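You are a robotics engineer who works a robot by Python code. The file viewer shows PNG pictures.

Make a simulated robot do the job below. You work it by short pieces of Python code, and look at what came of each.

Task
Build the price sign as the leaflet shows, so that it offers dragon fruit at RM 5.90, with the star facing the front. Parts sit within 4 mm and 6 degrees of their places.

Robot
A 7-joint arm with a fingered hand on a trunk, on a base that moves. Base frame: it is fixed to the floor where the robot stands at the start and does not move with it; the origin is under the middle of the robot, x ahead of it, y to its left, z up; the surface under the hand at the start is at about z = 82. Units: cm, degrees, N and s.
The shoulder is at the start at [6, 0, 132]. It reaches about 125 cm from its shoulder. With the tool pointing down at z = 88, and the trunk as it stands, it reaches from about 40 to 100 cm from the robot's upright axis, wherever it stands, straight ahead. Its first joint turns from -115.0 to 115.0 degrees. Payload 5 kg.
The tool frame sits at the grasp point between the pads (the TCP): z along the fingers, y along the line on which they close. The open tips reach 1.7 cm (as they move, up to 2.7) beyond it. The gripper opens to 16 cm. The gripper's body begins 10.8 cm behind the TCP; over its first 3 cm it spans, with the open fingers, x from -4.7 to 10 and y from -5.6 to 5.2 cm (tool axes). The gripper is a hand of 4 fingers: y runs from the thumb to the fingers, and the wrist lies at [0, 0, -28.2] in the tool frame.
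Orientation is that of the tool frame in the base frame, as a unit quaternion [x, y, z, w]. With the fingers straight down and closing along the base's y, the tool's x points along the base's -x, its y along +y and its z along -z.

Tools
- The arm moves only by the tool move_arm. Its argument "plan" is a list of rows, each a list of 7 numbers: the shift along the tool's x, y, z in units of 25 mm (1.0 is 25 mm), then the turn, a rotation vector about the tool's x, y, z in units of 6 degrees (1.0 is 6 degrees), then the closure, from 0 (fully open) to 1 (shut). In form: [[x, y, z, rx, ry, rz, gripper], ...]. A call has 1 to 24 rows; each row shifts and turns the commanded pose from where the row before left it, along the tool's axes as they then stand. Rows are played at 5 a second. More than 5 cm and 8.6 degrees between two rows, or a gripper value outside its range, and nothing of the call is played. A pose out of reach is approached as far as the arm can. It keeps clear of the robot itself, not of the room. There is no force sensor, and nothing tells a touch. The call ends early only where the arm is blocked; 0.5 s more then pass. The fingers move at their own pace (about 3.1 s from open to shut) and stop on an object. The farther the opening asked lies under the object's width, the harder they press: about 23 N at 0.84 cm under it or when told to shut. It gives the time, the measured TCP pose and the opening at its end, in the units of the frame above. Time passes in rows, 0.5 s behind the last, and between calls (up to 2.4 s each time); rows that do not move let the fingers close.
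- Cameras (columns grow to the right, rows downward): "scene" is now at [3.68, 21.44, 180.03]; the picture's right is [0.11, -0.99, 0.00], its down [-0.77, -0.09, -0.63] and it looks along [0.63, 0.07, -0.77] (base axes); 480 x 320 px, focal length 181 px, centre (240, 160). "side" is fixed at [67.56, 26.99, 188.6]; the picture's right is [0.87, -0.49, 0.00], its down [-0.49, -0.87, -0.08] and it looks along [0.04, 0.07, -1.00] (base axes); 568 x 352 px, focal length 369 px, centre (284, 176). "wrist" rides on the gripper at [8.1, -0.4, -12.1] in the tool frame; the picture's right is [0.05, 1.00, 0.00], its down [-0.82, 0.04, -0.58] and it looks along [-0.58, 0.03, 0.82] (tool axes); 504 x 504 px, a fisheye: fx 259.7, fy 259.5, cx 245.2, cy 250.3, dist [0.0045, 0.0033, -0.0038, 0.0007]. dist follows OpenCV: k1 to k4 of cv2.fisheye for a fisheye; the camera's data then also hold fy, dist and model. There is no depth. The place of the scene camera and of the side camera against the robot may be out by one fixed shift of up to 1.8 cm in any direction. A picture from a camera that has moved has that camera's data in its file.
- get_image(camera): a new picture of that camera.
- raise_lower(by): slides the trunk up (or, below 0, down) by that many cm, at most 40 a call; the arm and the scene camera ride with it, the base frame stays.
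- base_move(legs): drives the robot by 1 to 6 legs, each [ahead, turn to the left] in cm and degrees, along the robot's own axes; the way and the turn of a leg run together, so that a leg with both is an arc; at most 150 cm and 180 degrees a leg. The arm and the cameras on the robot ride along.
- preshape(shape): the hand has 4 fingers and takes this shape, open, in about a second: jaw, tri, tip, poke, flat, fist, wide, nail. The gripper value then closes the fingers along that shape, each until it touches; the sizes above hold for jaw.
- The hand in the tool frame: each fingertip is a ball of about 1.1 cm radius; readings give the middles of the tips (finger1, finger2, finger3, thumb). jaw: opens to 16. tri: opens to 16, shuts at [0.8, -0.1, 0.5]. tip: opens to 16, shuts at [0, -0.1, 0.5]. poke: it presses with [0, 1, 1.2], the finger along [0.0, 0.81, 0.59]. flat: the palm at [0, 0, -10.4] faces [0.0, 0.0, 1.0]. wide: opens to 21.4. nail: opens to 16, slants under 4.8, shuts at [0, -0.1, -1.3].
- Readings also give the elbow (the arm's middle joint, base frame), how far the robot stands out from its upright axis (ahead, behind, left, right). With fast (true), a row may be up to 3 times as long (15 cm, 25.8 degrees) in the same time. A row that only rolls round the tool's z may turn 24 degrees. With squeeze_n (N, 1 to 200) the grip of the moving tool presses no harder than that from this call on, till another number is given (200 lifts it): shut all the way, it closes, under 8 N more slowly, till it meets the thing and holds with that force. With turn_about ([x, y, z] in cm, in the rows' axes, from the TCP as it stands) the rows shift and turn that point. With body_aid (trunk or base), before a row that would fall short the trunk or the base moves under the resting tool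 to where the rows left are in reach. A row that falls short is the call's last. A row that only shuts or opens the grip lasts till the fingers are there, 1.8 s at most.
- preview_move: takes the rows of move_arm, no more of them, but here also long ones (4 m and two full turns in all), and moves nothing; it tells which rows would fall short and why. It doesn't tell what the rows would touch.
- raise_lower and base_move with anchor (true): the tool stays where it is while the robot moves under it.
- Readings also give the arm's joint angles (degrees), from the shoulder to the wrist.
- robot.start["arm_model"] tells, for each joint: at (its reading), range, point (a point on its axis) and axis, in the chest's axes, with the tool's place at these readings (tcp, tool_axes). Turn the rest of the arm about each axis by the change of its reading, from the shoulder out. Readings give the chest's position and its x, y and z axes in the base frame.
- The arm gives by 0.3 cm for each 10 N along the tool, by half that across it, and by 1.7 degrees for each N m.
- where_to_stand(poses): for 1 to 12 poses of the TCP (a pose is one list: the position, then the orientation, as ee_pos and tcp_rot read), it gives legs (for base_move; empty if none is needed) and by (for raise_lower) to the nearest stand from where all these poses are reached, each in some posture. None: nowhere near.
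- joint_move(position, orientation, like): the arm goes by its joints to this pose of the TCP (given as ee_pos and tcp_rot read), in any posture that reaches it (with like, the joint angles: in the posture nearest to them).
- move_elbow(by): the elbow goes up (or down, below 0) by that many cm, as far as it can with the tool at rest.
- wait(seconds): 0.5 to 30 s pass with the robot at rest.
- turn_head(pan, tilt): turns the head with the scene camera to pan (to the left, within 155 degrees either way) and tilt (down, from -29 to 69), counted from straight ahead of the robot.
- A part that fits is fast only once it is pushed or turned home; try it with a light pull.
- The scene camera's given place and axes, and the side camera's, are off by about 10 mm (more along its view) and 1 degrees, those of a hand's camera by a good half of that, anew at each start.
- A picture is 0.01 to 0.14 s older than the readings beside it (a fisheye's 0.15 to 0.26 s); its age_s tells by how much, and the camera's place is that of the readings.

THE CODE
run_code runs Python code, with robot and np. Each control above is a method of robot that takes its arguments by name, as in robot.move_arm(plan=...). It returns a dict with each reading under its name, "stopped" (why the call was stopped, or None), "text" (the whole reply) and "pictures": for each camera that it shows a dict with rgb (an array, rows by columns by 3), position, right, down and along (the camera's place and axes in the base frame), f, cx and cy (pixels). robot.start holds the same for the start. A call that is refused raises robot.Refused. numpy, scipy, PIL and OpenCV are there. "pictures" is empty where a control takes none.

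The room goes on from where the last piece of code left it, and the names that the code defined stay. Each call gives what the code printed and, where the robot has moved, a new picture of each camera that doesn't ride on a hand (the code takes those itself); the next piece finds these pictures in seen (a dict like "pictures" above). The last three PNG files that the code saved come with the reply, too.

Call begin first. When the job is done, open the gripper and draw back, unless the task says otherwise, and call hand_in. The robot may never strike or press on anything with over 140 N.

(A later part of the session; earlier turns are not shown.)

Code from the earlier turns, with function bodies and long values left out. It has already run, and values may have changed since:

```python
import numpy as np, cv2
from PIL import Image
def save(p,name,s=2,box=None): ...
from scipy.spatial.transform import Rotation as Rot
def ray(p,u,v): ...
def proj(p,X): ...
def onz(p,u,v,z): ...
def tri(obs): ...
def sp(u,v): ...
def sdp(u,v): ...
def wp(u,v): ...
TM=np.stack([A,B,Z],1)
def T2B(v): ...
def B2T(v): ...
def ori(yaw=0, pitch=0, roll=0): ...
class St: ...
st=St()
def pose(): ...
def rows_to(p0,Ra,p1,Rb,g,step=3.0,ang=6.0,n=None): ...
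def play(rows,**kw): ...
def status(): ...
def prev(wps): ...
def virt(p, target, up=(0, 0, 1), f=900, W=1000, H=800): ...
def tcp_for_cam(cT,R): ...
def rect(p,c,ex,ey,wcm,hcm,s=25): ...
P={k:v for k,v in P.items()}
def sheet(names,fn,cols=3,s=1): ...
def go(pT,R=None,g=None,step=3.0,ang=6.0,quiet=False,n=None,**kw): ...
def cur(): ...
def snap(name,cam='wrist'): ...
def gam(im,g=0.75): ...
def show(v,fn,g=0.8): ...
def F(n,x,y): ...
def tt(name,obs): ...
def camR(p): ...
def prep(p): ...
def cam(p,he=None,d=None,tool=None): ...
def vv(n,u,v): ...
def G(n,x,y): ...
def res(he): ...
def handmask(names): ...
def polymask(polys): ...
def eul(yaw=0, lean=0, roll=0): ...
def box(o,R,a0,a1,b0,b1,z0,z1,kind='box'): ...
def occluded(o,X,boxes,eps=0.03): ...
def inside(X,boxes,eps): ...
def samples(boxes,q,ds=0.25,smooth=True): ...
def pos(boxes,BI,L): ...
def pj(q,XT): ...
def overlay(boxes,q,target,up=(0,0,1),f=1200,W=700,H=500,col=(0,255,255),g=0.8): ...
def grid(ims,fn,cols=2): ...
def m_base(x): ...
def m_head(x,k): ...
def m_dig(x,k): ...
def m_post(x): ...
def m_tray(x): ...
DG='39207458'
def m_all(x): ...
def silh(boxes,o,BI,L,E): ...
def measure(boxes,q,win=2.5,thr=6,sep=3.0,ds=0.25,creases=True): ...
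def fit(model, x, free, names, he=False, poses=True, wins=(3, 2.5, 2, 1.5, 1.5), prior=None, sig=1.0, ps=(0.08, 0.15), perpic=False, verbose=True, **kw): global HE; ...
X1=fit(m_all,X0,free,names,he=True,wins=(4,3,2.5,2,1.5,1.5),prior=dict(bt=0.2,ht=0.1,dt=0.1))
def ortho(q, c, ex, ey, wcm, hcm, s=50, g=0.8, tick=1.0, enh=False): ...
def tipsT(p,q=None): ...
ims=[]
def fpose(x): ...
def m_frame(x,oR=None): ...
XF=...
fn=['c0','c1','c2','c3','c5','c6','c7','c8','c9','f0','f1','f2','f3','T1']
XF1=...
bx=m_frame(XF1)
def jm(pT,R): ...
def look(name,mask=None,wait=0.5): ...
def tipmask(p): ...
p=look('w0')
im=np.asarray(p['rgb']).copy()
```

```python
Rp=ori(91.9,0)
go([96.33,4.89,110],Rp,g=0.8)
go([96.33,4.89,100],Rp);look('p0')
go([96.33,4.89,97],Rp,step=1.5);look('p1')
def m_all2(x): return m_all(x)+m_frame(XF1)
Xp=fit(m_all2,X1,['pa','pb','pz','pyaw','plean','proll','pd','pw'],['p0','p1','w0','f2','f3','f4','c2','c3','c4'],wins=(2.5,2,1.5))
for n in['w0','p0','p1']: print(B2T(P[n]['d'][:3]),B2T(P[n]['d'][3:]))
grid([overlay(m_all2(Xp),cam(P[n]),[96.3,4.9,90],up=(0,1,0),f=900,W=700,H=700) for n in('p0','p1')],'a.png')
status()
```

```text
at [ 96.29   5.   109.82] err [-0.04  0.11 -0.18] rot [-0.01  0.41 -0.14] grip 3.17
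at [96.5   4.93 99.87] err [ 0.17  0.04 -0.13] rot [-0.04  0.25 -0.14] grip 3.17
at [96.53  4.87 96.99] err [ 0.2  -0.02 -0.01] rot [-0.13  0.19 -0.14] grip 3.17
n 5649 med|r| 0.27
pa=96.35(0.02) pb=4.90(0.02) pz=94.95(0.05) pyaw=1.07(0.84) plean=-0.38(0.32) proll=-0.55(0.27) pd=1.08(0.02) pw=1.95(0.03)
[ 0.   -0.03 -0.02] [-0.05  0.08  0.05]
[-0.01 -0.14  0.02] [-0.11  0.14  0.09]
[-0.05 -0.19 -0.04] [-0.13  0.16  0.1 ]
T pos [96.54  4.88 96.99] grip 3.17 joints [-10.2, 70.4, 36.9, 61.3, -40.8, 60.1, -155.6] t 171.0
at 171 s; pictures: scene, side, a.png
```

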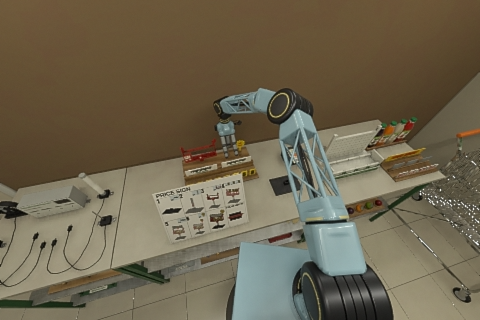

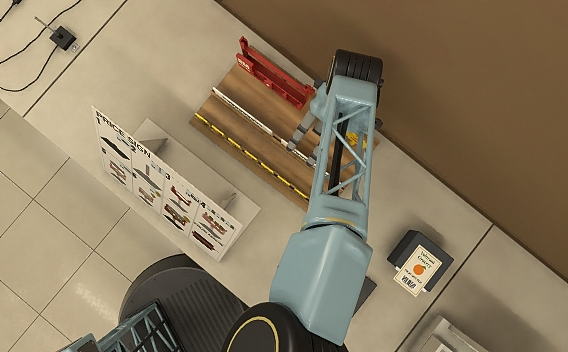

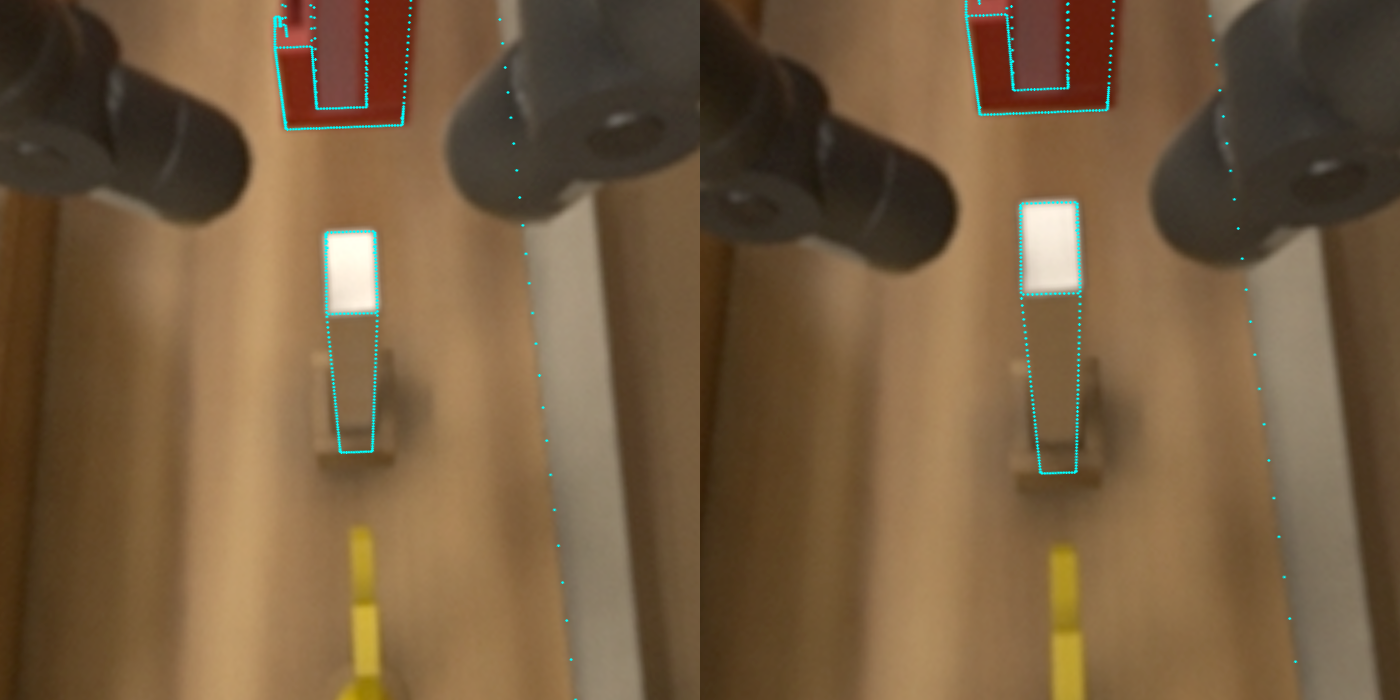

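```python
XF1['f2']=-1.07;XF1['f1']=-1.55
names=[n for n in P if P[n].get('model')=='fisheye' and not n.startswith('hw_') and n not in('L1','L2','T1','T2')]
X1.update({k:Xp[k] for k in Xp})
def m_all3(x): return m_all(x)+m_frame(x)
XX={**X1,**XF1}
fr=['ba','bb','bz','byaw','bd','bw','sh','hd','hw','ta','tb','tz','tyaw','td','tw','DFa','DFb','DFz','DFyaw','DFlean','PGa','PGb','PGz','PGyaw','PGlean','hwid','pa','pb','pz','pyaw','plean','proll','pd','pw','fa','fb','fz','fyaw','flean','froll']+['d'+k+s for k in DG for s in 'abz']
XX=fit(m_all3,XX,fr,names,he=True,wins=(2,1.5,1.5),ps=(0.07,0.12))
for n in['w0','p0','p1','c8','c9','f4']: print(B2T(P[n]['d'][:3]),B2T(P[n]['d'][3:]))
def toolT(p):
    Rt=Rot.from_rotvec(np.radians(p['d'][3:])).as_matrix()@p['Rt'];return B2T(p['pt']+p['d'][:3]),Rt
for n in names:
    if 'cmd' in P[n] and n[0] in 'fbwp':
        t_,R_=toolT(P[n]);print(n,'true-cmd',t_-B2T(P[n]['cmd'][0]),B2T(np.degrees(Rot.from_matrix(R_@P[n]['cmd'][1].T).as_rotvec())))
```

```text
n 15569 med|r| 0.25
ba=65.03(0.03) bb=-25.66(0.03) bz=83.07(0.11) byaw=-0.18(0.07) bd=11.90(0.02) bw=17.89(0.03) sh=3.44(0.03) hd=1.25(0.02) hw=2.05(0.03) ta=88.12(0.03) tb=12.69(0.03) tz=82.62(0.11) tyaw=1.94(0.07) td=29.12(0.04) tw=47.19(0.04) DFa=85.20(0.02) DFb=1.30(0.03) DFz=92.37(0.10) DFyaw=1.86(0.08) DFlean=4.70(0.61) PGa=84.46(0.03) PGb=23.90(0.03) PGz=92.35(0.10) PGyaw=1.96(0.09) PGlean=4.41(0.65) hwid=19.66(0.03) pa=96.33(0.02) pb=4.98(0.02) pz=94.85(0.11) pyaw=1.39(0.72) plean=-0.54(0.24) proll=-0.54(0.24) pd=1.09(0.02) pw=1.95(0.02) fa=95.75(0.03) fb=22.98(0.02) fz=92.66(0.10) fyaw=1.86(0.07) flean=-0.24(0.10) froll=-1.08(0.09) d3a=76.18(0.05) d3b=31.91(0.05) d3z=88.96(0.14) d9a=76.39(0.04) d9b=26.34(0.05) d9z=88.98(0.13) d2a=76.57(0.04) d2b=20.70(0.04) d2z=88.97(0.12) d0a=76.74(0.03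) d0b=15.14(0.04) d0z=88.94(0.12) d7a=76.91(0.03) d7b=9.53(0.03) d7z=88.93(0.11) d4a=77.09(0.03) d4b=3.94(0.03) d4z=88.93(0.11) d5a=77.26(0.03) d5b=-1.67(0.03) d5z=88.92(0.11) d8a=77.44(0.03) d8b=-7.28(0.03) d8z=88.92(0.11)
HE [ 0.14  0.65 -0.52 -0.35 -0.35  0.21] [0.03 0.03 0.1  0.04 0.04 0.05]
[ 0.    0.03 -0.01] [0.01 0.05 0.03]
[-0.02 -0.05  0.01] [-0.04  0.07  0.03]
[-0.06 -0.11 -0.06] [-0.06  0.08  0.03]
[-0.05 -0.05  0.04] [-0.01 -0.02  0.03]
[ 0.03 -0.05  0.11] [-0.04 -0.01  0.07]
[ 0.05 -0.02  0.02] [-0.04 -0.07 -0.  ]
f0 true-cmd [-0.04  0.02  0.2 ] [0.54 0.06 0.37]
f1 true-cmd [0.03 0.11 0.03] [ 0.33 -0.09  0.37]
f2 true-cmd [0.04 0.16 0.08] [ 0.27 -0.28  0.34]
f3 true-cmd [0.12 0.11 0.13] [ 0.35 -0.05  0.31]
f4 true-cmd [ 0.1   0.24 -0.1 ] [ 0.26 -0.16  0.34]
b0 true-cmd [ 0.03 -0.08 -0.04] [ 0.32 -0.13  0.31]
b1 true-cmd [0.16 0.07 0.01] [ 0.31 -0.11  0.37]
b2 true-cmd [ 0.12 -0.02 -0.06] [-0.09 -0.19  0.22]
b3 true-cmd [ 0.03  0.1  -0.27] [-0.04  0.24  0.26]
b4 true-cmd [ 0.04  0.12 -0.11] [0.19 0.23 0.16]
b5 true-cmd [ 0.    0.14 -0.16] [0.4  0.2  0.26]
w0 true-cmd [-0.06 -0.02  0.08] [-0.1   0.17 -0.04]
p0 true-cmd [-0.02  0.06 -0.02] [-0.06  0.25 -0.05]
p1 true-cmd [ 0.09 -0.02  0.01] [-0.1   0.16 -0.08]
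at 171 s; pictures: none, as the robot has not moved
```

```python
go([96.28,4.98,94.3],Rp,step=1.0)
go(cur(),g=0.9,squeeze_n=15);look('p2')
go(cur(),g=1.0,squeeze_n=15);p=look('p3',wait=1.5);print(st.r['grip_width'],st.r['fingertips'])
go([96.28,4.98,96.3],step=0.5);p=look('p4');print(st.r['grip_width'],st.r['fingertips'])
grid([gam(virt(cam(P[n]),[96.3,4.9,90],up=(0,1,0),f=800,W=460,H=700)['rgb']) for n in('p2','p3','p4')],'a.png',3)
```

```text
at [96.34  4.95 94.28] err [ 0.06 -0.03 -0.02] rot [-0.04  0.25 -0.14] grip 3.17
at [96.36  4.95 94.26] err [ 0.08 -0.03 -0.04] rot [-0.04  0.25 -0.14] grip 1.55
at [96.36  4.95 94.25] err [ 0.08 -0.03 -0.05] rot [-0.04  0.25 -0.14] grip 0.87
0.87 [[3.03, 10.3, 0.14], [-0.1, 1.4, 0.64], [-2.98, 10.3, 0.16], [-0.03, -1.54, 0.3]]
at [96.24  5.09 96.24] err [-0.04  0.11 -0.06] rot [-0.04  0.25 -0.14] grip 0.87
0.87 [[3.03, 10.3, 0.14], [-0.1, 1.4, 0.64], [-2.98, 10.3, 0.16], [-0.03, -1.54, 0.3]]
at 178 s; pictures: scene, side, a.png
```

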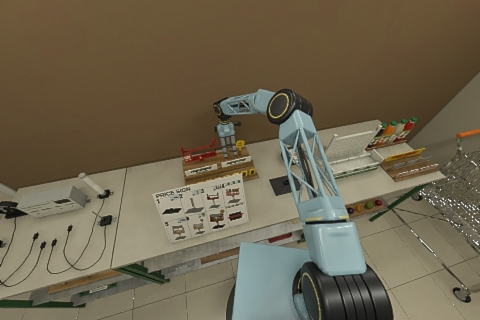

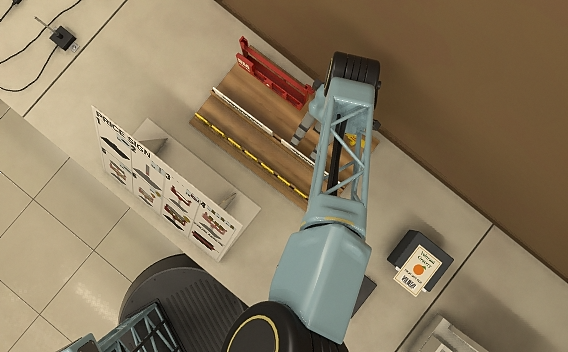

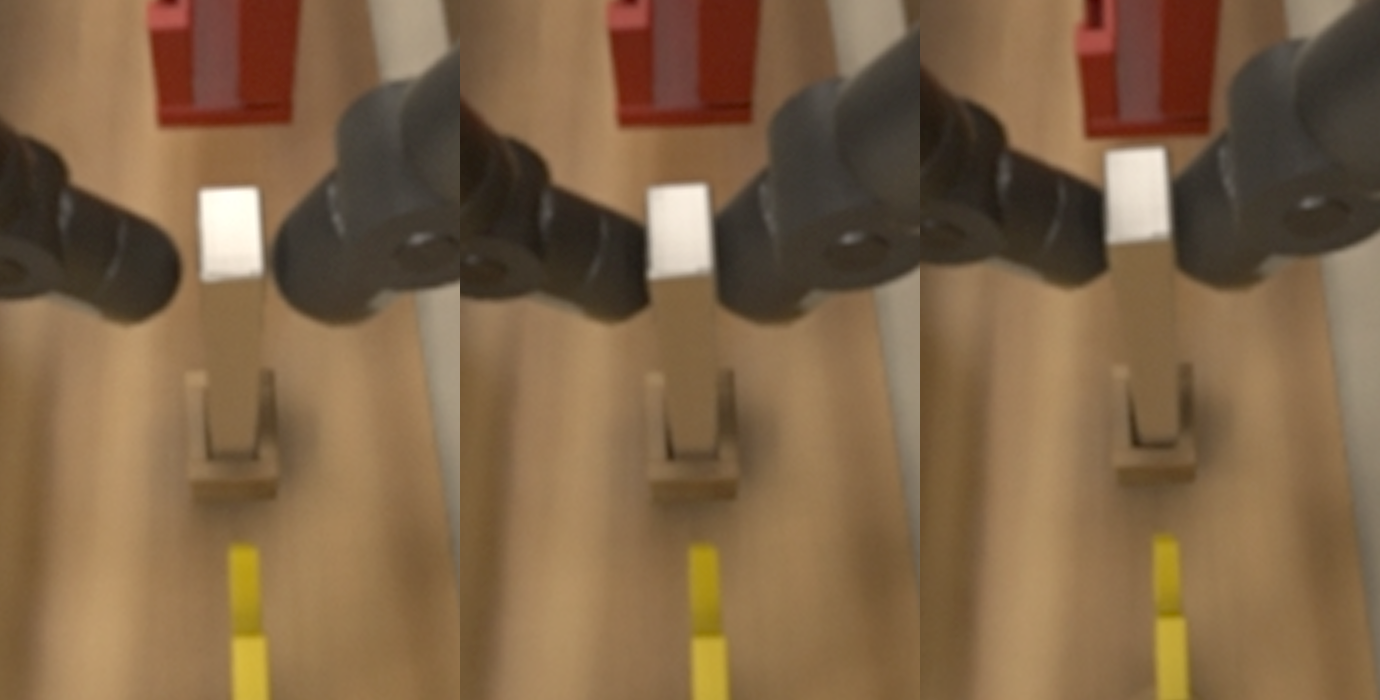

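```python
go([96.28,4.98,99],step=0.5);look('p5')
go([96.28,4.98,110],step=1.5);look('p6')
go([86,-2,112],step=2);go([70,-22,110],ori(89.8,0),step=2.5);
go([65.03,-25.66,102],step=2);look('p7');print(st.r['fingertips'])
def handview(n,c=(0,0,5),f=900,W=460,H=700,g=0.7):
    p=P[n];t_,R_=toolT(p);return gam(virt(cam(p),t_+B2T(R_@np.array(c)),up=B2T(-R_[:,0]),f=f,W=W,H=H)['rgb'],g)
grid([handview(n) for n in('p5','p6','p7')],'a.png',3);status()
```

```text
at [96.4   4.94 98.9 ] err [ 0.12 -0.04 -0.1 ] rot [-0.07  0.09 -0.14] grip 0.87
at [ 96.41   4.82 110.08] err [ 0.13 -0.16  0.08] rot [-0.07  0.09 -0.14] grip 0.87
at [ 86.03  -2.16 111.93] err [ 0.03 -0.16 -0.07] rot [-0.07  0.09 -0.14] grip 0.89
at [ 70.23 -21.97 110.05] err [0.23 0.03 0.05] rot [ 0.22 -0.13  0.05] grip 0.89
at [ 65.04 -25.69 102.02] err [ 0.01 -0.03  0.02] rot [ 0.22 -0.13  0.05] grip 0.89
[[3.04, 10.24, 0.22], [-0.1, 1.4, 0.64], [-2.98, 10.3, 0.16], [-0.04, -1.55, 0.35]]
T pos [ 65.05 -25.69 102.03] grip 0.89 joints [31.1, 44.6, 39.2, 115.0, -46.7, 37.3, -162.0] t 189.7
at 190 s; pictures: scene, side, a.png
```

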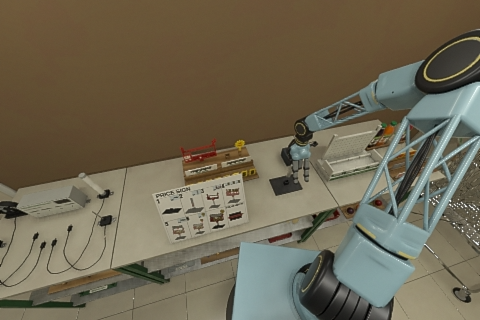

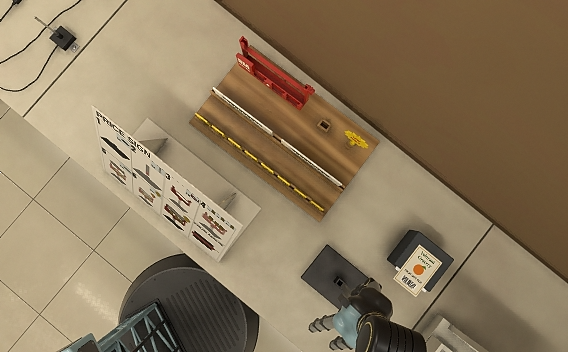

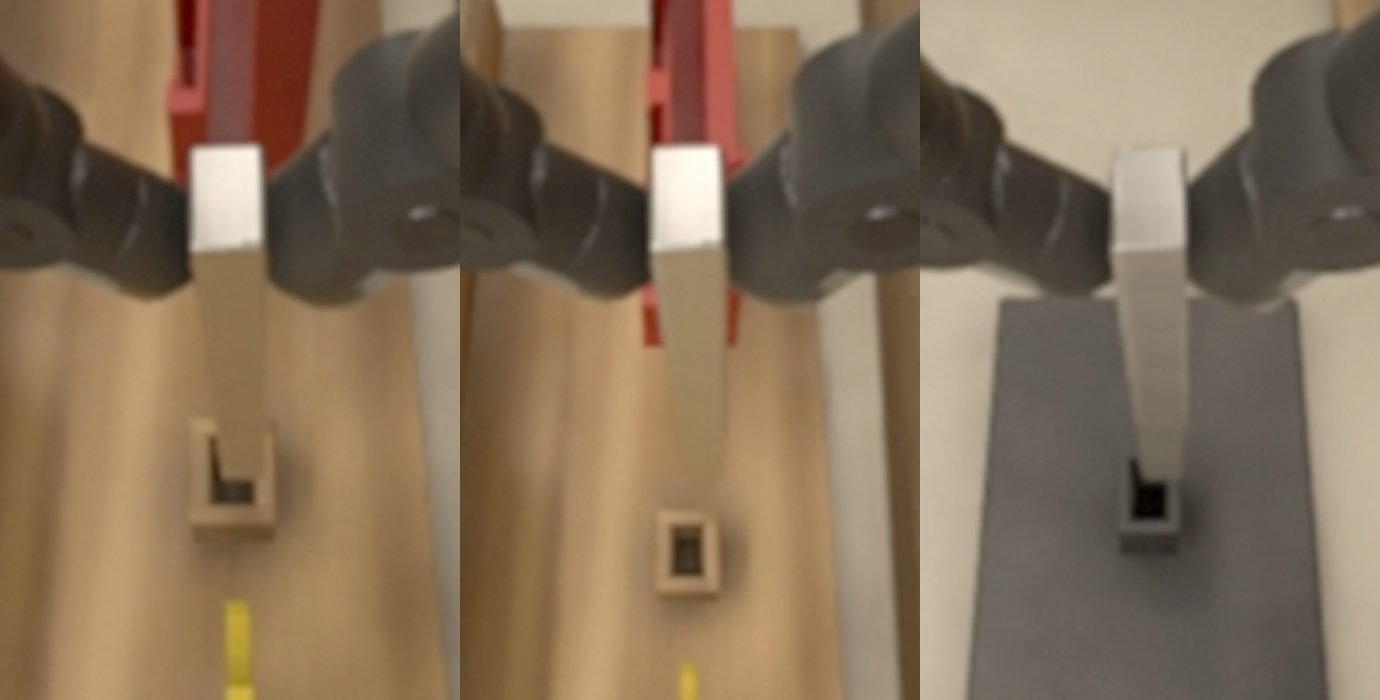

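```python
HK=['tx','ty','tz_','rx','ry','rz']
def hold_init(oT,RT,tcpT,Rb):
    # object pose (table) and tool pose at grasp -> in-hand parameters
    Rt=TM.T@Rb;t=Rt.T@(np.array(oT)-np.array(tcpT));st.Rref=Rt.T@RT
    return dict(zip(HK,[*t,0,0,0]))
def inhand(x): return np.array([x['tx'],x['ty'],x['tz_']]),Rot.from_rotvec(np.radians([x['rx'],x['ry'],x['rz']])).as_matrix()@st.Rref
def held(x,p):
    t_,R_=toolT(p);Rt=TM.T@R_;t,R=inhand(x);return t_+Rt@t,Rt@R
def tool_for(x,oT,RT):
    t,R=inhand(x);Rt=RT@R.T;return np.array(oT)-Rt@t,TM@Rt
def ang(R): return Rot.from_matrix(R).as_euler('ZYX',degrees=True)
def fitcam(model,x,names,**kw):
    fit(model,x,[],names,verbose=False,**{**dict(wins=(3,2,1.5),ps=(0.1,0.15)),**kw})
    for n in names: print(n,'d',B2T(P[n]['d'][:3]),B2T(P[n]['d'][3:]))
def b_post(o,R,x): return [box(o,R,-x['pd']/2,x['pd']/2,-x['pw']/2,x['pw']/2,-x['ph'],0)]
Hp=hold_init([96.33,4.98,94.85],eul(1.4,-0.5,-0.5),[96.33,4.98,94.3],Rp);Hp.update(pd=1.1,pw=1.97,ph=12.1);Hp['rx']=1.8
def mh_post(x,p): return b_post(*held(x,p),x)
fitcam(lambda x:m_base(x)+m_tray(x),XX,['p7'])
for L in(12.0,12.2):
    Hp['ph']=L
    Hp1=fit(mh_post,Hp,HK+['pd','pw'],['p7','p5'],poses=False,perpic=True,wins=(4,3,2,1.5),prior=dict(tx=0.1,tz_=0.1))
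    o,R=held(Hp1,P['p7']);print(o,ang(R),'bottom',o-R[:,2]*L)
grid([overlay(mh_post(Hp1,P['p7'])+m_base(XX),cam(P['p7']),[65,-25.7,94],up=(0,1,0),f=1300,W=700,H=900)],'a.png',1)
```

```text
p7 d [ 0.04  0.07 -0.17] [-0.    0.04 -0.11]
n 147 med|r| 0.29
tx=-0.07(0.06) ty=0.13(0.02) tz_=-0.60(0.08) rx=2.13(0.33) ry=-0.27(0.35) rz=-2.59(1.21) pd=1.19(0.03) pw=1.98(0.07)
[ 64.8  -25.61 102.67] [ 1.9  -2.62 -0.11] bottom [ 65.35 -25.61  90.69]
n 147 med|r| 0.29
tx=-0.07(0.06) ty=0.13(0.02) tz_=-0.60(0.08) rx=2.09(0.33) ry=-0.54(0.35) rz=-2.55(1.22) pd=1.19(0.03) pw=1.97(0.07)
[ 64.8  -25.61 102.67] [ 1.86 -2.58  0.17] bottom [ 65.35 -25.55  90.49]
at 190 s; pictures: a.png
```

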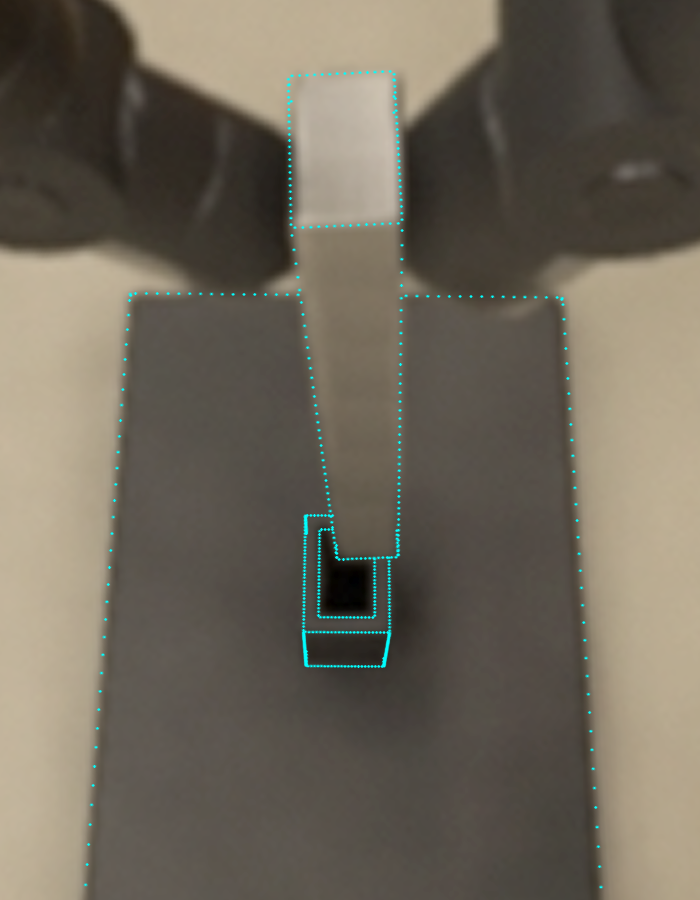

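```python
Hp1['ph']=12.1
Hp1=fit(mh_post,Hp1,HK,['p7','p5'],poses=False,perpic=True,wins=(2,1.5),prior=dict(tx=0.1,tz_=0.1))
Rb=eul(XX['byaw'])
tp,Rt=tool_for(Hp1,[65.03,-25.66,87.05+12.1],Rb);print(tp,ang(TM.T@Rt@st.cR.T@TM))
go(tp+[0,0,2],Rt,step=1.0,ang=1.5);go(tp,step=0.7)
look('p8');fitcam(lambda x:m_base(x)+m_tray(x)+[(*b[:3],'occ') for b in mh_post(Hp1,P['p8'])],XX,['p8'])
Hp2=fit(mh_post,Hp1,HK,['p8'],poses=False,perpic=True,wins=(2,1.5),prior=dict(tx=0.1,tz_=0.1))
o,R=held(Hp2,P['p8']);print(o,ang(R),'bottom',o-R[:,2]*12.1)
t_,R_=toolT(P['p8']);print('true-cmd',t_-cur())
a1=overlay(mh_post(Hp2,P['p8'])+m_base(XX),cam(P['p8']),[65,-25.7,88],up=(0,1,0),f=2500,W=600,H=800)
grid([a1,gam(virt(cam(P['p8']),[65,-25.7,88],up=(0,1,0),f=2500,W=600,H=800)['rgb'],0.6)],'a.png',2);status()
```

```text
n 148 med|r| 0.25
tx=-0.08(0.06) ty=0.13(0.02) tz_=-0.60(0.08) rx=2.03(0.31) ry=-0.36(0.31) rz=-3.13(1.16)
[ 65.13 -25.74  98.54] [-2.6   2.54  0.07]
at [ 65.07 -25.75 100.52] err [-0.06 -0.01 -0.02] rot [ 0.07  0.23 -0.06] grip 0.89
at [ 65.06 -25.69  98.66] err [-0.07  0.05  0.12] rot [-0.12  0.1  -0.06] grip 0.89
p8 d [-0.09 -0.05 -0.1 ] [-0.03  0.09 -0.08]
n 78 med|r| 0.2
tx=-0.06(0.06) ty=0.14(0.02) tz_=-0.58(0.08) rx=1.92(0.38) ry=-0.33(0.39) rz=-3.50(1.50)
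[ 64.88 -25.56  99.2 ] [ 0.17  0.37 -0.16] bottom [ 64.8 -25.6  87.1]
true-cmd [-0.15  0.11  0.07]
T pos [ 65.06 -25.71  98.66] grip 0.89 joints [28.0, 48.1, 36.2, 112.8, -47.5, 38.2, -158.8] t 192.3
at 192 s; pictures: scene, side, a.png
```

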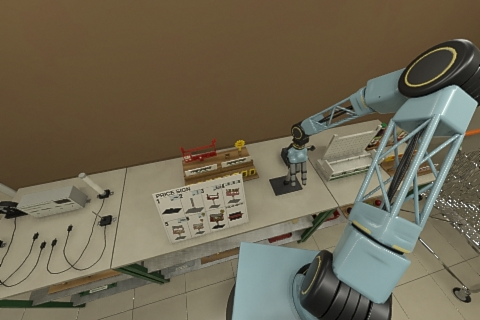

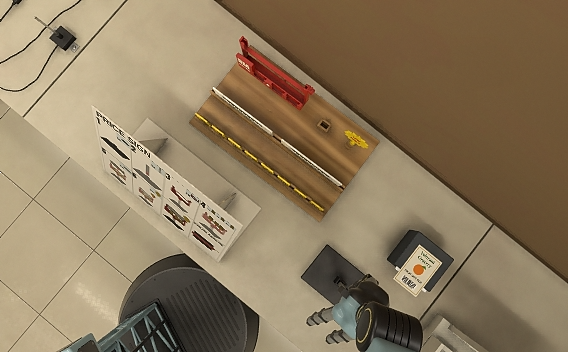

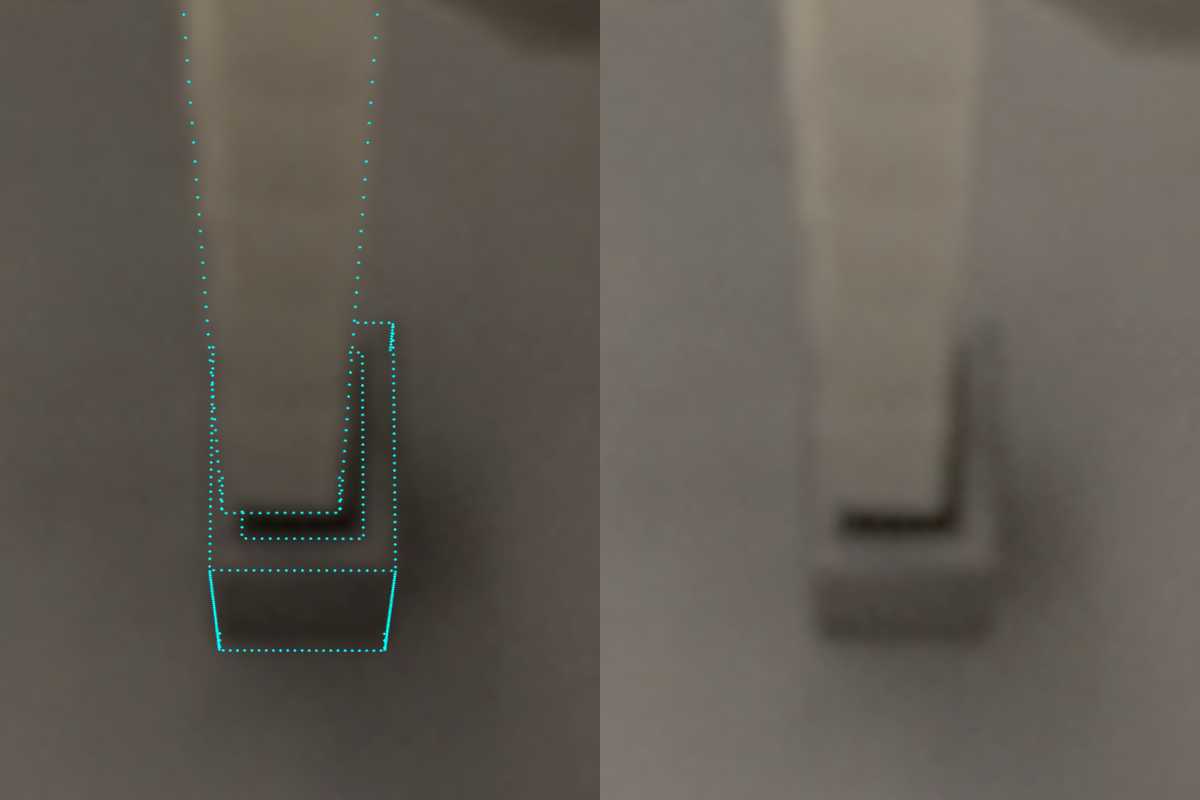

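```python
def chkpost(n):
    global Hp2
    look(n);fitcam(lambda x:m_base(x)+m_tray(x)+[(*b[:3],'occ') for b in mh_post(Hp2,P[n])],XX,[n])
    Hp2=fit(mh_post,Hp2,HK,[n],poses=False,perpic=True,wins=(2,1.5),prior=dict(tx=0.1,tz_=0.1))
    o,R=held(Hp2,P[n]);print(o,ang(R),'bottom',o-R[:,2]*12.1)
    t_,R_=toolT(P[n]);print('true-cmd',t_-cur(),st.r['fingertips'])
    a1=overlay(mh_post(Hp2,P[n])+m_base(XX),cam(P[n]),[65,-25.7,88],up=(0,1,0),f=2500,W=500,H=600)
    grid([a1,gam(virt(cam(P[n]),[65,-25.7,88],up=(0,1,0),f=2500,W=500,H=600)['rgb'],0.6)],'a.png',2)
go(cur()+[0.22,-0.06,-0.35],n=2);chkpost('p9')
```

```text
at [ 65.4  -25.77  98.3 ] err [0.04 0.03 0.11] rot [-0.12  0.1  -0.06] grip 0.89
p9 d [-0.07  0.12 -0.01] [0.06 0.05 0.04]
n 82 med|r| 0.18
tx=-0.06(0.06) ty=0.14(0.03) tz_=-0.57(0.08) rx=2.23(0.40) ry=-0.75(0.38) rz=-3.22(1.55)
[ 65.13 -25.67  98.76] [-0.16  0.06  0.3 ] bottom [ 65.11 -25.6   86.66]
true-cmd [-0.12  0.07 -0.  ] [[3.04, 10.24, 0.22], [-0.1, 1.4, 0.64], [-2.98, 10.3, 0.16], [-0.04, -1.55, 0.35]]
at 194 s; pictures: scene, side, a.png
```

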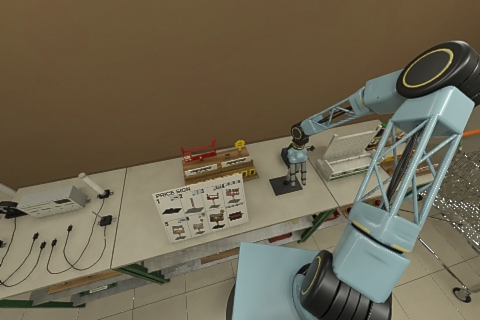

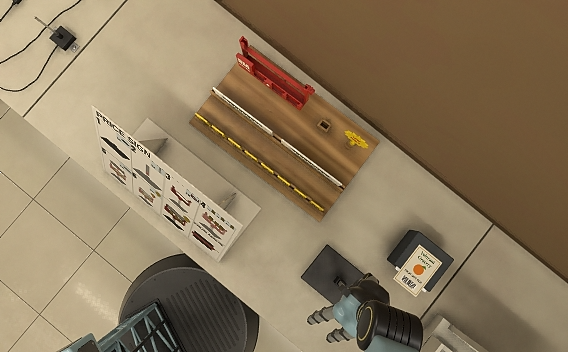

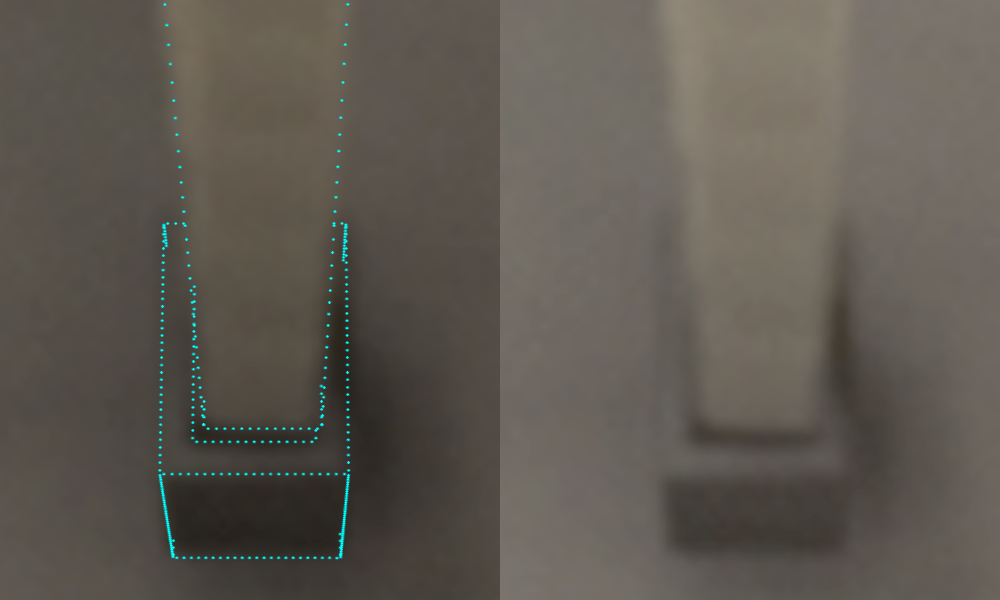

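```python
go(cur()+[-0.07,-0.05,0],n=1)
go(cur()+[0,0,-0.6],step=0.15);chkpost('p10')
```

```text
at [ 65.22 -25.73  98.45] err [-0.07  0.12  0.26] rot [-0.12  0.1  -0.06] grip 0.89
at [ 65.25 -25.92  97.71] err [-0.03 -0.07  0.12] rot [-0.12  0.1  -0.06] grip 0.89
p10 d [ 0.02  0.06 -0.03] [ 0.02 -0.   -0.01]
n 67 med|r| 0.34
tx=-0.07(0.06) ty=0.14(0.03) tz_=-0.57(0.08) rx=1.91(0.53) ry=0.32(0.85) rz=-3.55(1.64)
[ 65.07 -25.73  98.26] [ 0.22  0.38 -0.81] bottom [ 64.99 -25.91  86.16]
true-cmd [-0.11  0.04  0.09] [[3.04, 10.24, 0.22], [-0.1, 1.4, 0.64], [-2.98, 10.3, 0.16], [-0.04, -1.55, 0.35]]
at 196 s; pictures: scene, side, a.png
```

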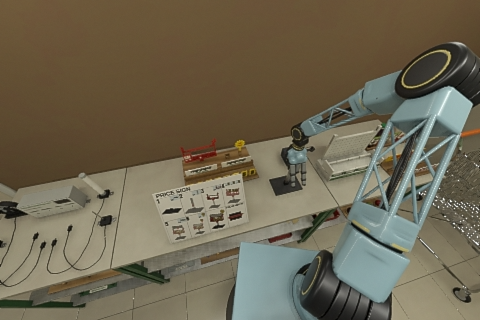

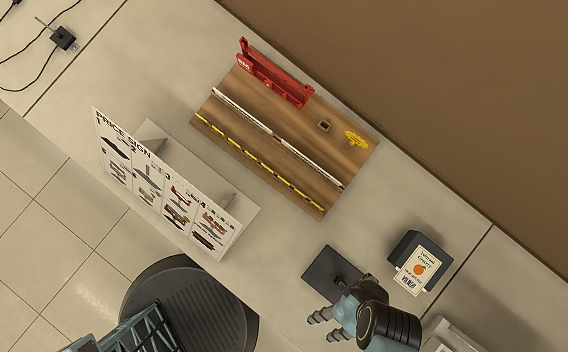

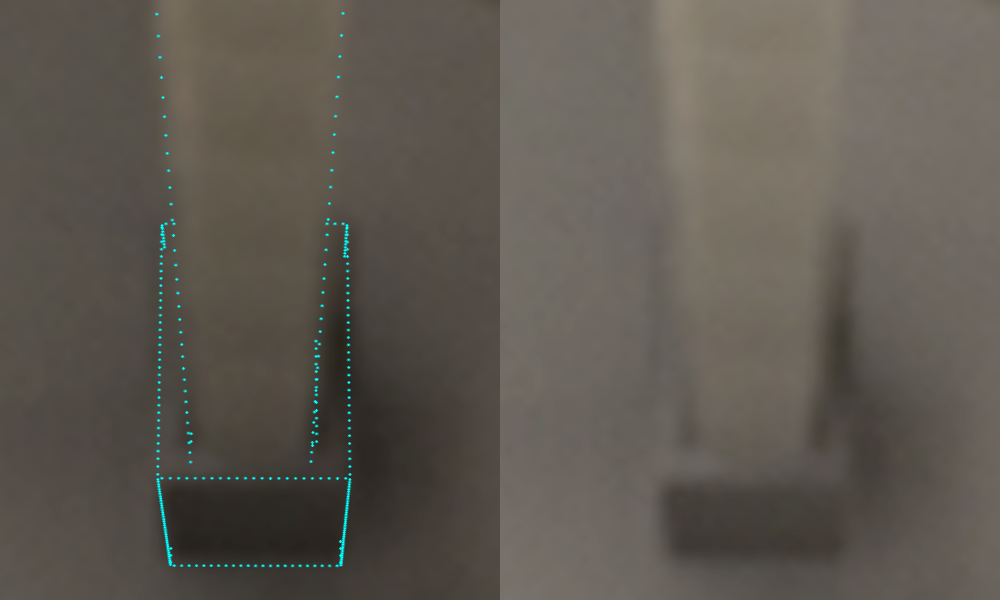

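```python
go(cur()+[0,0,-0.5],step=0.15);print(st.r['fingertips'])
go(cur()+[0,0,-0.5],step=0.15);chkpost('p11')
```

```text
at [ 65.35 -25.88  97.17] err [ 0.07 -0.03  0.08] rot [-0.12  0.1  -0.06] grip 0.89
[[3.04, 10.24, 0.22], [-0.1, 1.4, 0.64], [-2.98, 10.3, 0.16], [-0.04, -1.55, 0.35]]
at [ 65.19 -25.79  96.71] err [-0.09  0.06  0.12] rot [-0.12  0.1   0.1 ] grip 0.89
p11 d [-0.05  0.14 -0.14] [0.04 0.06 0.03]
n 65 med|r| 0.43
tx=-0.07(0.06) ty=0.15(0.03) tz_=-0.56(0.08) rx=1.82(0.52) ry=-0.15(0.67) rz=-4.22(1.71)
[ 65.05 -25.69  97.32] [ 0.94  0.53 -0.23] bottom [ 64.94 -25.74  85.22]
true-cmd [-0.11  0.09  0.16] [[3.04, 10.24, 0.22], [-0.1, 1.4, 0.64], [-2.98, 10.3, 0.16], [-0.04, -1.55, 0.35]]
at 198 s; pictures: scene, side, a.png
```

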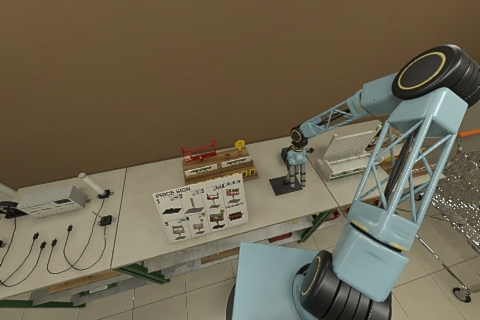

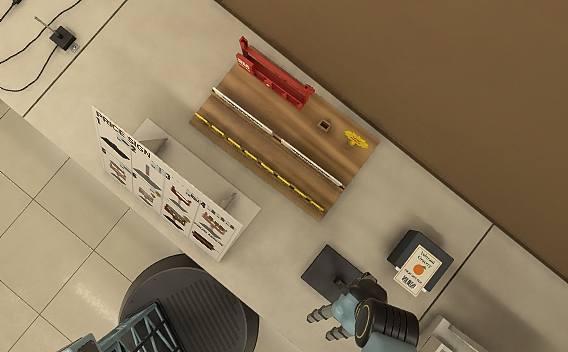

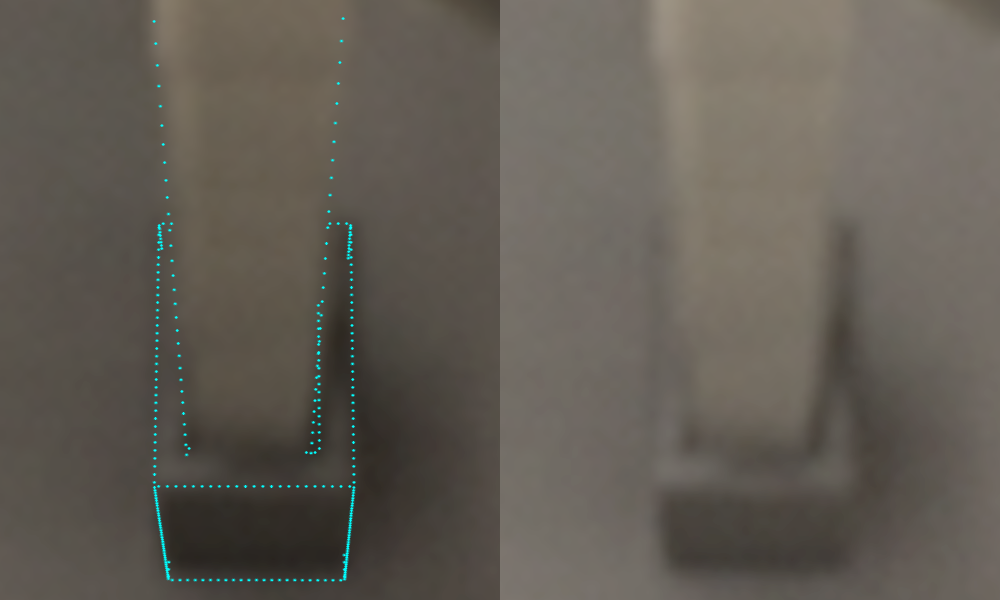

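```python
for z in[95.8,95.2,94.9,94.6,94.3]:
    go([*cur()[:2],z],step=0.2);print(st.r['fingertips'])
chkpost('p12')
```

```text
at [ 65.32 -25.8   95.93] err [0.03 0.05 0.13] rot [-0.12  0.1   0.1 ] grip 0.89
[[3.04, 10.24, 0.22], [-0.1, 1.4, 0.64], [-2.98, 10.3, 0.16], [-0.04, -1.55, 0.35]]
at [ 65.34 -25.77  95.35] err [0.06 0.08 0.15] rot [-0.12  0.1   0.1 ] grip 0.89
[[3.04, 10.24, 0.22], [-0.1, 1.4, 0.64], [-2.99, 10.3, 0.22], [-0.04, -1.55, 0.35]]
at [ 65.28 -25.81  95.33] err [-0.    0.04  0.43] rot [-0.12  0.1   0.1 ] grip 0.89
[[3.04, 10.24, 0.22], [-0.1, 1.4, 0.64], [-2.99, 10.3, 0.22], [-0.04, -1.55, 0.35]]
at [ 65.33 -25.9   94.81] err [ 0.05 -0.04  0.21] rot [-0.12  0.1   0.1 ] grip 0.89
[[3.04, 10.24, 0.22], [-0.1, 1.4, 0.64], [-2.99, 10.3, 0.22], [-0.04, -1.55, 0.35]]
at [ 65.42 -25.8   94.56] err [0.13 0.05 0.26] rot [-0.18  0.2   0.11] grip 0.89
[[3.04, 10.24, 0.22], [-0.1, 1.4, 0.64], [-2.99, 10.3, 0.22], [-0.04, -1.55, 0.35]]
p12 d [-0.13  0.16 -0.03] [ 0.06  0.1  -0.1 ]
n 49 med|r| 0.21
tx=-0.07(0.06) ty=0.15(0.04) tz_=-0.57(0.08) rx=2.04(0.81) ry=0.63(0.50) rz=-4.26(2.06)
[ 65.1  -25.71  95.06] [ 1.08  0.33 -1.05] bottom [ 65.04 -25.93  82.96]
true-cmd [-0.06  0.06  0.18] [[3.04, 10.24, 0.22], [-0.1, 1.4, 0.64], [-2.99, 10.3, 0.22], [-0.04, -1.55, 0.35]]
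at 203 s; pictures: scene, side, a.png
```

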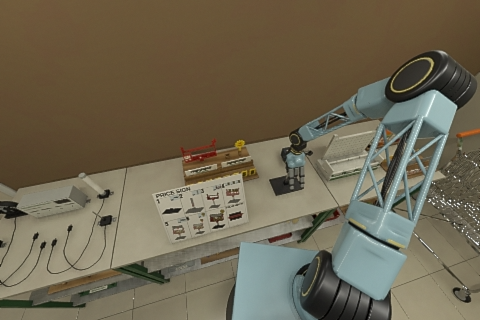

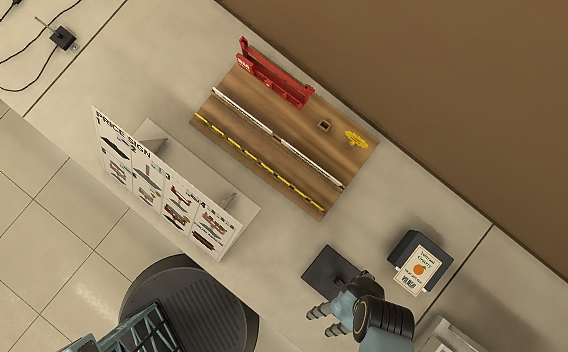

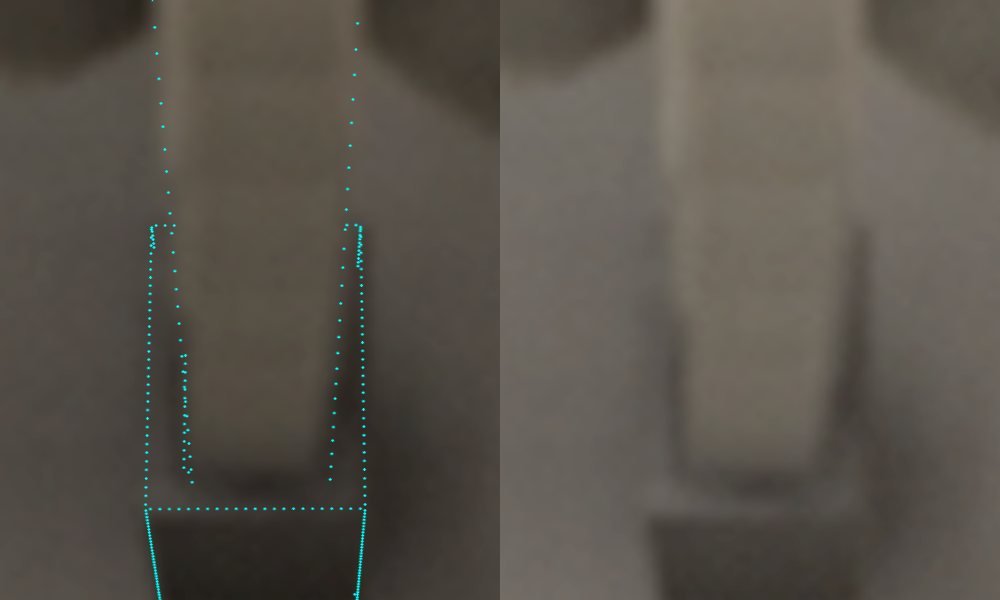

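```python
for z in[94.0,93.7]:
    go([*cur()[:2],z],step=0.15);print(st.r['fingertips']);chkpost('p13_%g'%z)
```

```text
at [ 65.36 -25.83  94.46] err [0.08 0.02 0.46] rot [-0.12  0.1   0.1 ] grip 0.88
[[3.04, 10.24, 0.22], [-0.1, 1.4, 0.64], [-2.99, 10.3, 0.22], [-0.04, -1.55, 0.35]]
p13_94 d [ 0.02  0.11 -0.15] [ 0.03  0.04 -0.08]
n 49 med|r| 0.16
tx=-0.09(0.06) ty=0.18(0.04) tz_=-0.58(0.08) rx=2.14(0.84) ry=0.64(0.52) rz=-4.35(2.11)
[ 65.12 -25.68  95.02] [ 1.16  0.22 -1.13] bottom [ 65.08 -25.92  82.92]
true-cmd [-0.02  0.08  0.43] [[3.04, 10.24, 0.22], [-0.1, 1.4, 0.64], [-2.99, 10.3, 0.22], [-0.04, -1.55, 0.35]]
at [ 65.43 -25.85  94.38] err [0.15 0.   0.68] rot [-0.12  0.1   0.1 ] grip 0.86
[[3.04, 10.24, 0.22], [0.03, 1.37, 0.49], [-2.99, 10.3, 0.22], [-0.01, -1.58, 0.31]]
p13_93.7 d [-0.08  0.06 -0.13] [ 0.    0.09 -0.05]
n 48 med|r| 0.32
tx=-0.13(0.06) ty=0.17(0.04) tz_=-0.61(0.08) rx=2.20(0.87) ry=0.77(0.66) rz=-4.45(2.21)
[ 65.1  -25.62  94.99] [ 1.22  0.11 -1.3 ] bottom [ 65.08 -25.89  82.89]
true-cmd [-0.04  0.1   0.67] [[3.04, 10.24, 0.22], [0.03, 1.37, 0.49], [-2.99, 10.3, 0.22], [-0.01, -1.58, 0.31]]
at 205 s; pictures: scene, side, a.png
```

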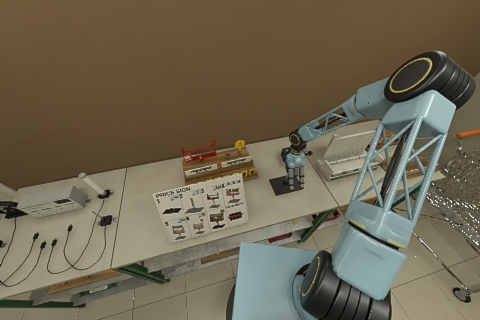

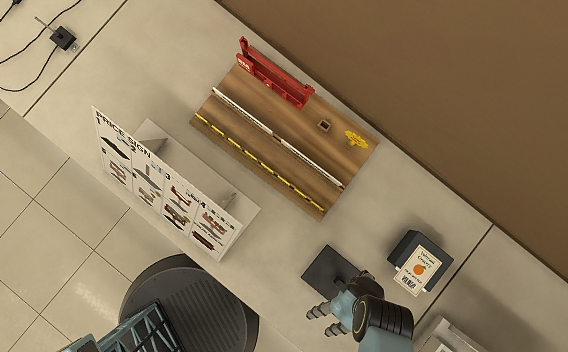

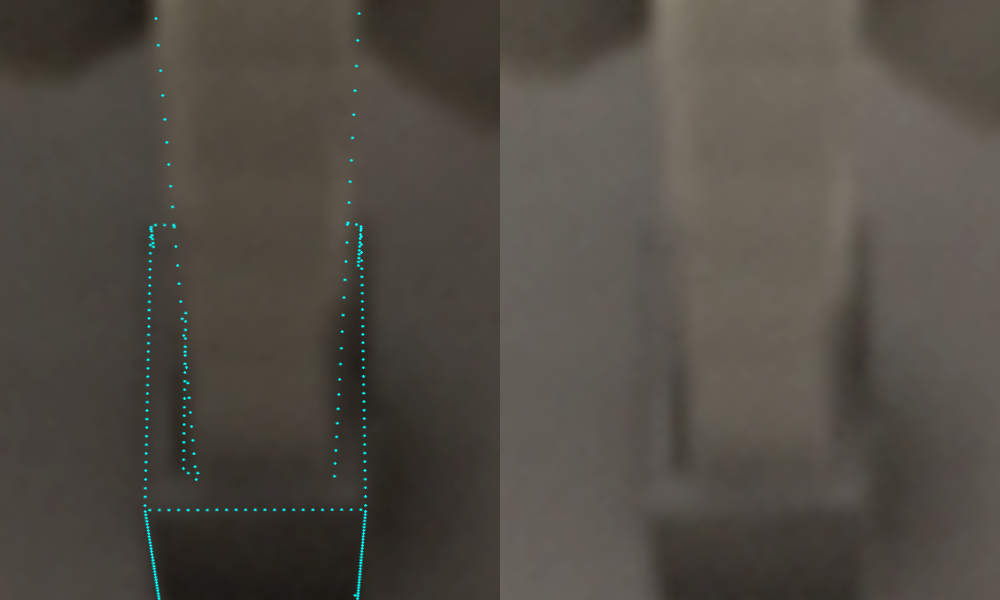

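```python
go([*cur()[:2],94.35],step=0.3)
go(cur(),g=0.8);look('q0',wait=1)
go([*cur()[:2],98],step=1);look('q1')
go([65,-25.7,103],ori(45,0));look('q2')
go([68,-25.7,100],ori(0,10),g=0.6);look('q3')
go([65,-25.7,101],ori(-45,0));look('q4')
go([65,-25.7,100],ori(-90,0));look('q5')
XX.update(pa=65.05,pb=-25.66,pz=95.03,pyaw=0,plean=0,proll=0,pd=1.2,pw=2.0,ph=12)
qn=['q0','q1','q2','q3','q4','q5']
XX=fit(lambda x:m_base(x)+m_tray(x)+m_post(x),XX,['pa','pb','pz','pyaw','plean','proll','pd','pw','ba','bb','byaw'],qn,wins=(3,2,1.5))
grid([overlay(m_base(XX)+m_post(XX),cam(P[n]),[65,-25.7,90],f=800,W=460,H=460) for n in qn],'a.png',3);status()
```

```text
at [ 65.32 -25.76  94.5 ] err [0.04 0.09 0.15] rot [-0.02  0.17  0.1 ] grip 0.84
at [ 65.34 -25.83  94.59] err [0.05 0.02 0.24] rot [-0.12  0.1  -0.06] grip 3.25
at [ 65.22 -25.8   98.19] err [-0.06  0.05  0.19] rot [-0.12  0.1  -0.06] grip 3.29
at [ 64.98 -25.73 103.14] err [-0.02 -0.03  0.14] rot [ 0.18 -0.31 -0.26] grip 3.29
at [ 68.12 -25.7  100.06] err [ 0.12 -0.    0.06] rot [ 0.06 -0.17 -0.09] grip 6.4
at [ 65.2  -25.67 101.18] err [0.2  0.03 0.18] rot [-0.19 -0.29 -0.15] grip 6.4
at [ 65.11 -25.71 100.1 ] err [ 0.11 -0.01  0.1 ] rot [ 0.06 -0.09  0.1 ] grip 6.4
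n 2006 med|r| 0.13
pa=65.01(0.03) pb=-25.71(0.03) pz=95.22(0.04) pyaw=0.68(0.80) plean=-0.30(0.36) proll=0.16(0.54) pd=1.13(0.02) pw=1.96(0.02) ba=65.03(0.03) bb=-25.73(0.03) byaw=-0.12(0.08)
T pos [ 65.03 -25.74 100.1 ] grip 6.4 joints [-3.7, 39.3, -4.7, 114.9, 6.7, 26.1, -27.5] t 220.2
at 220 s; pictures: scene, side, a.png
```

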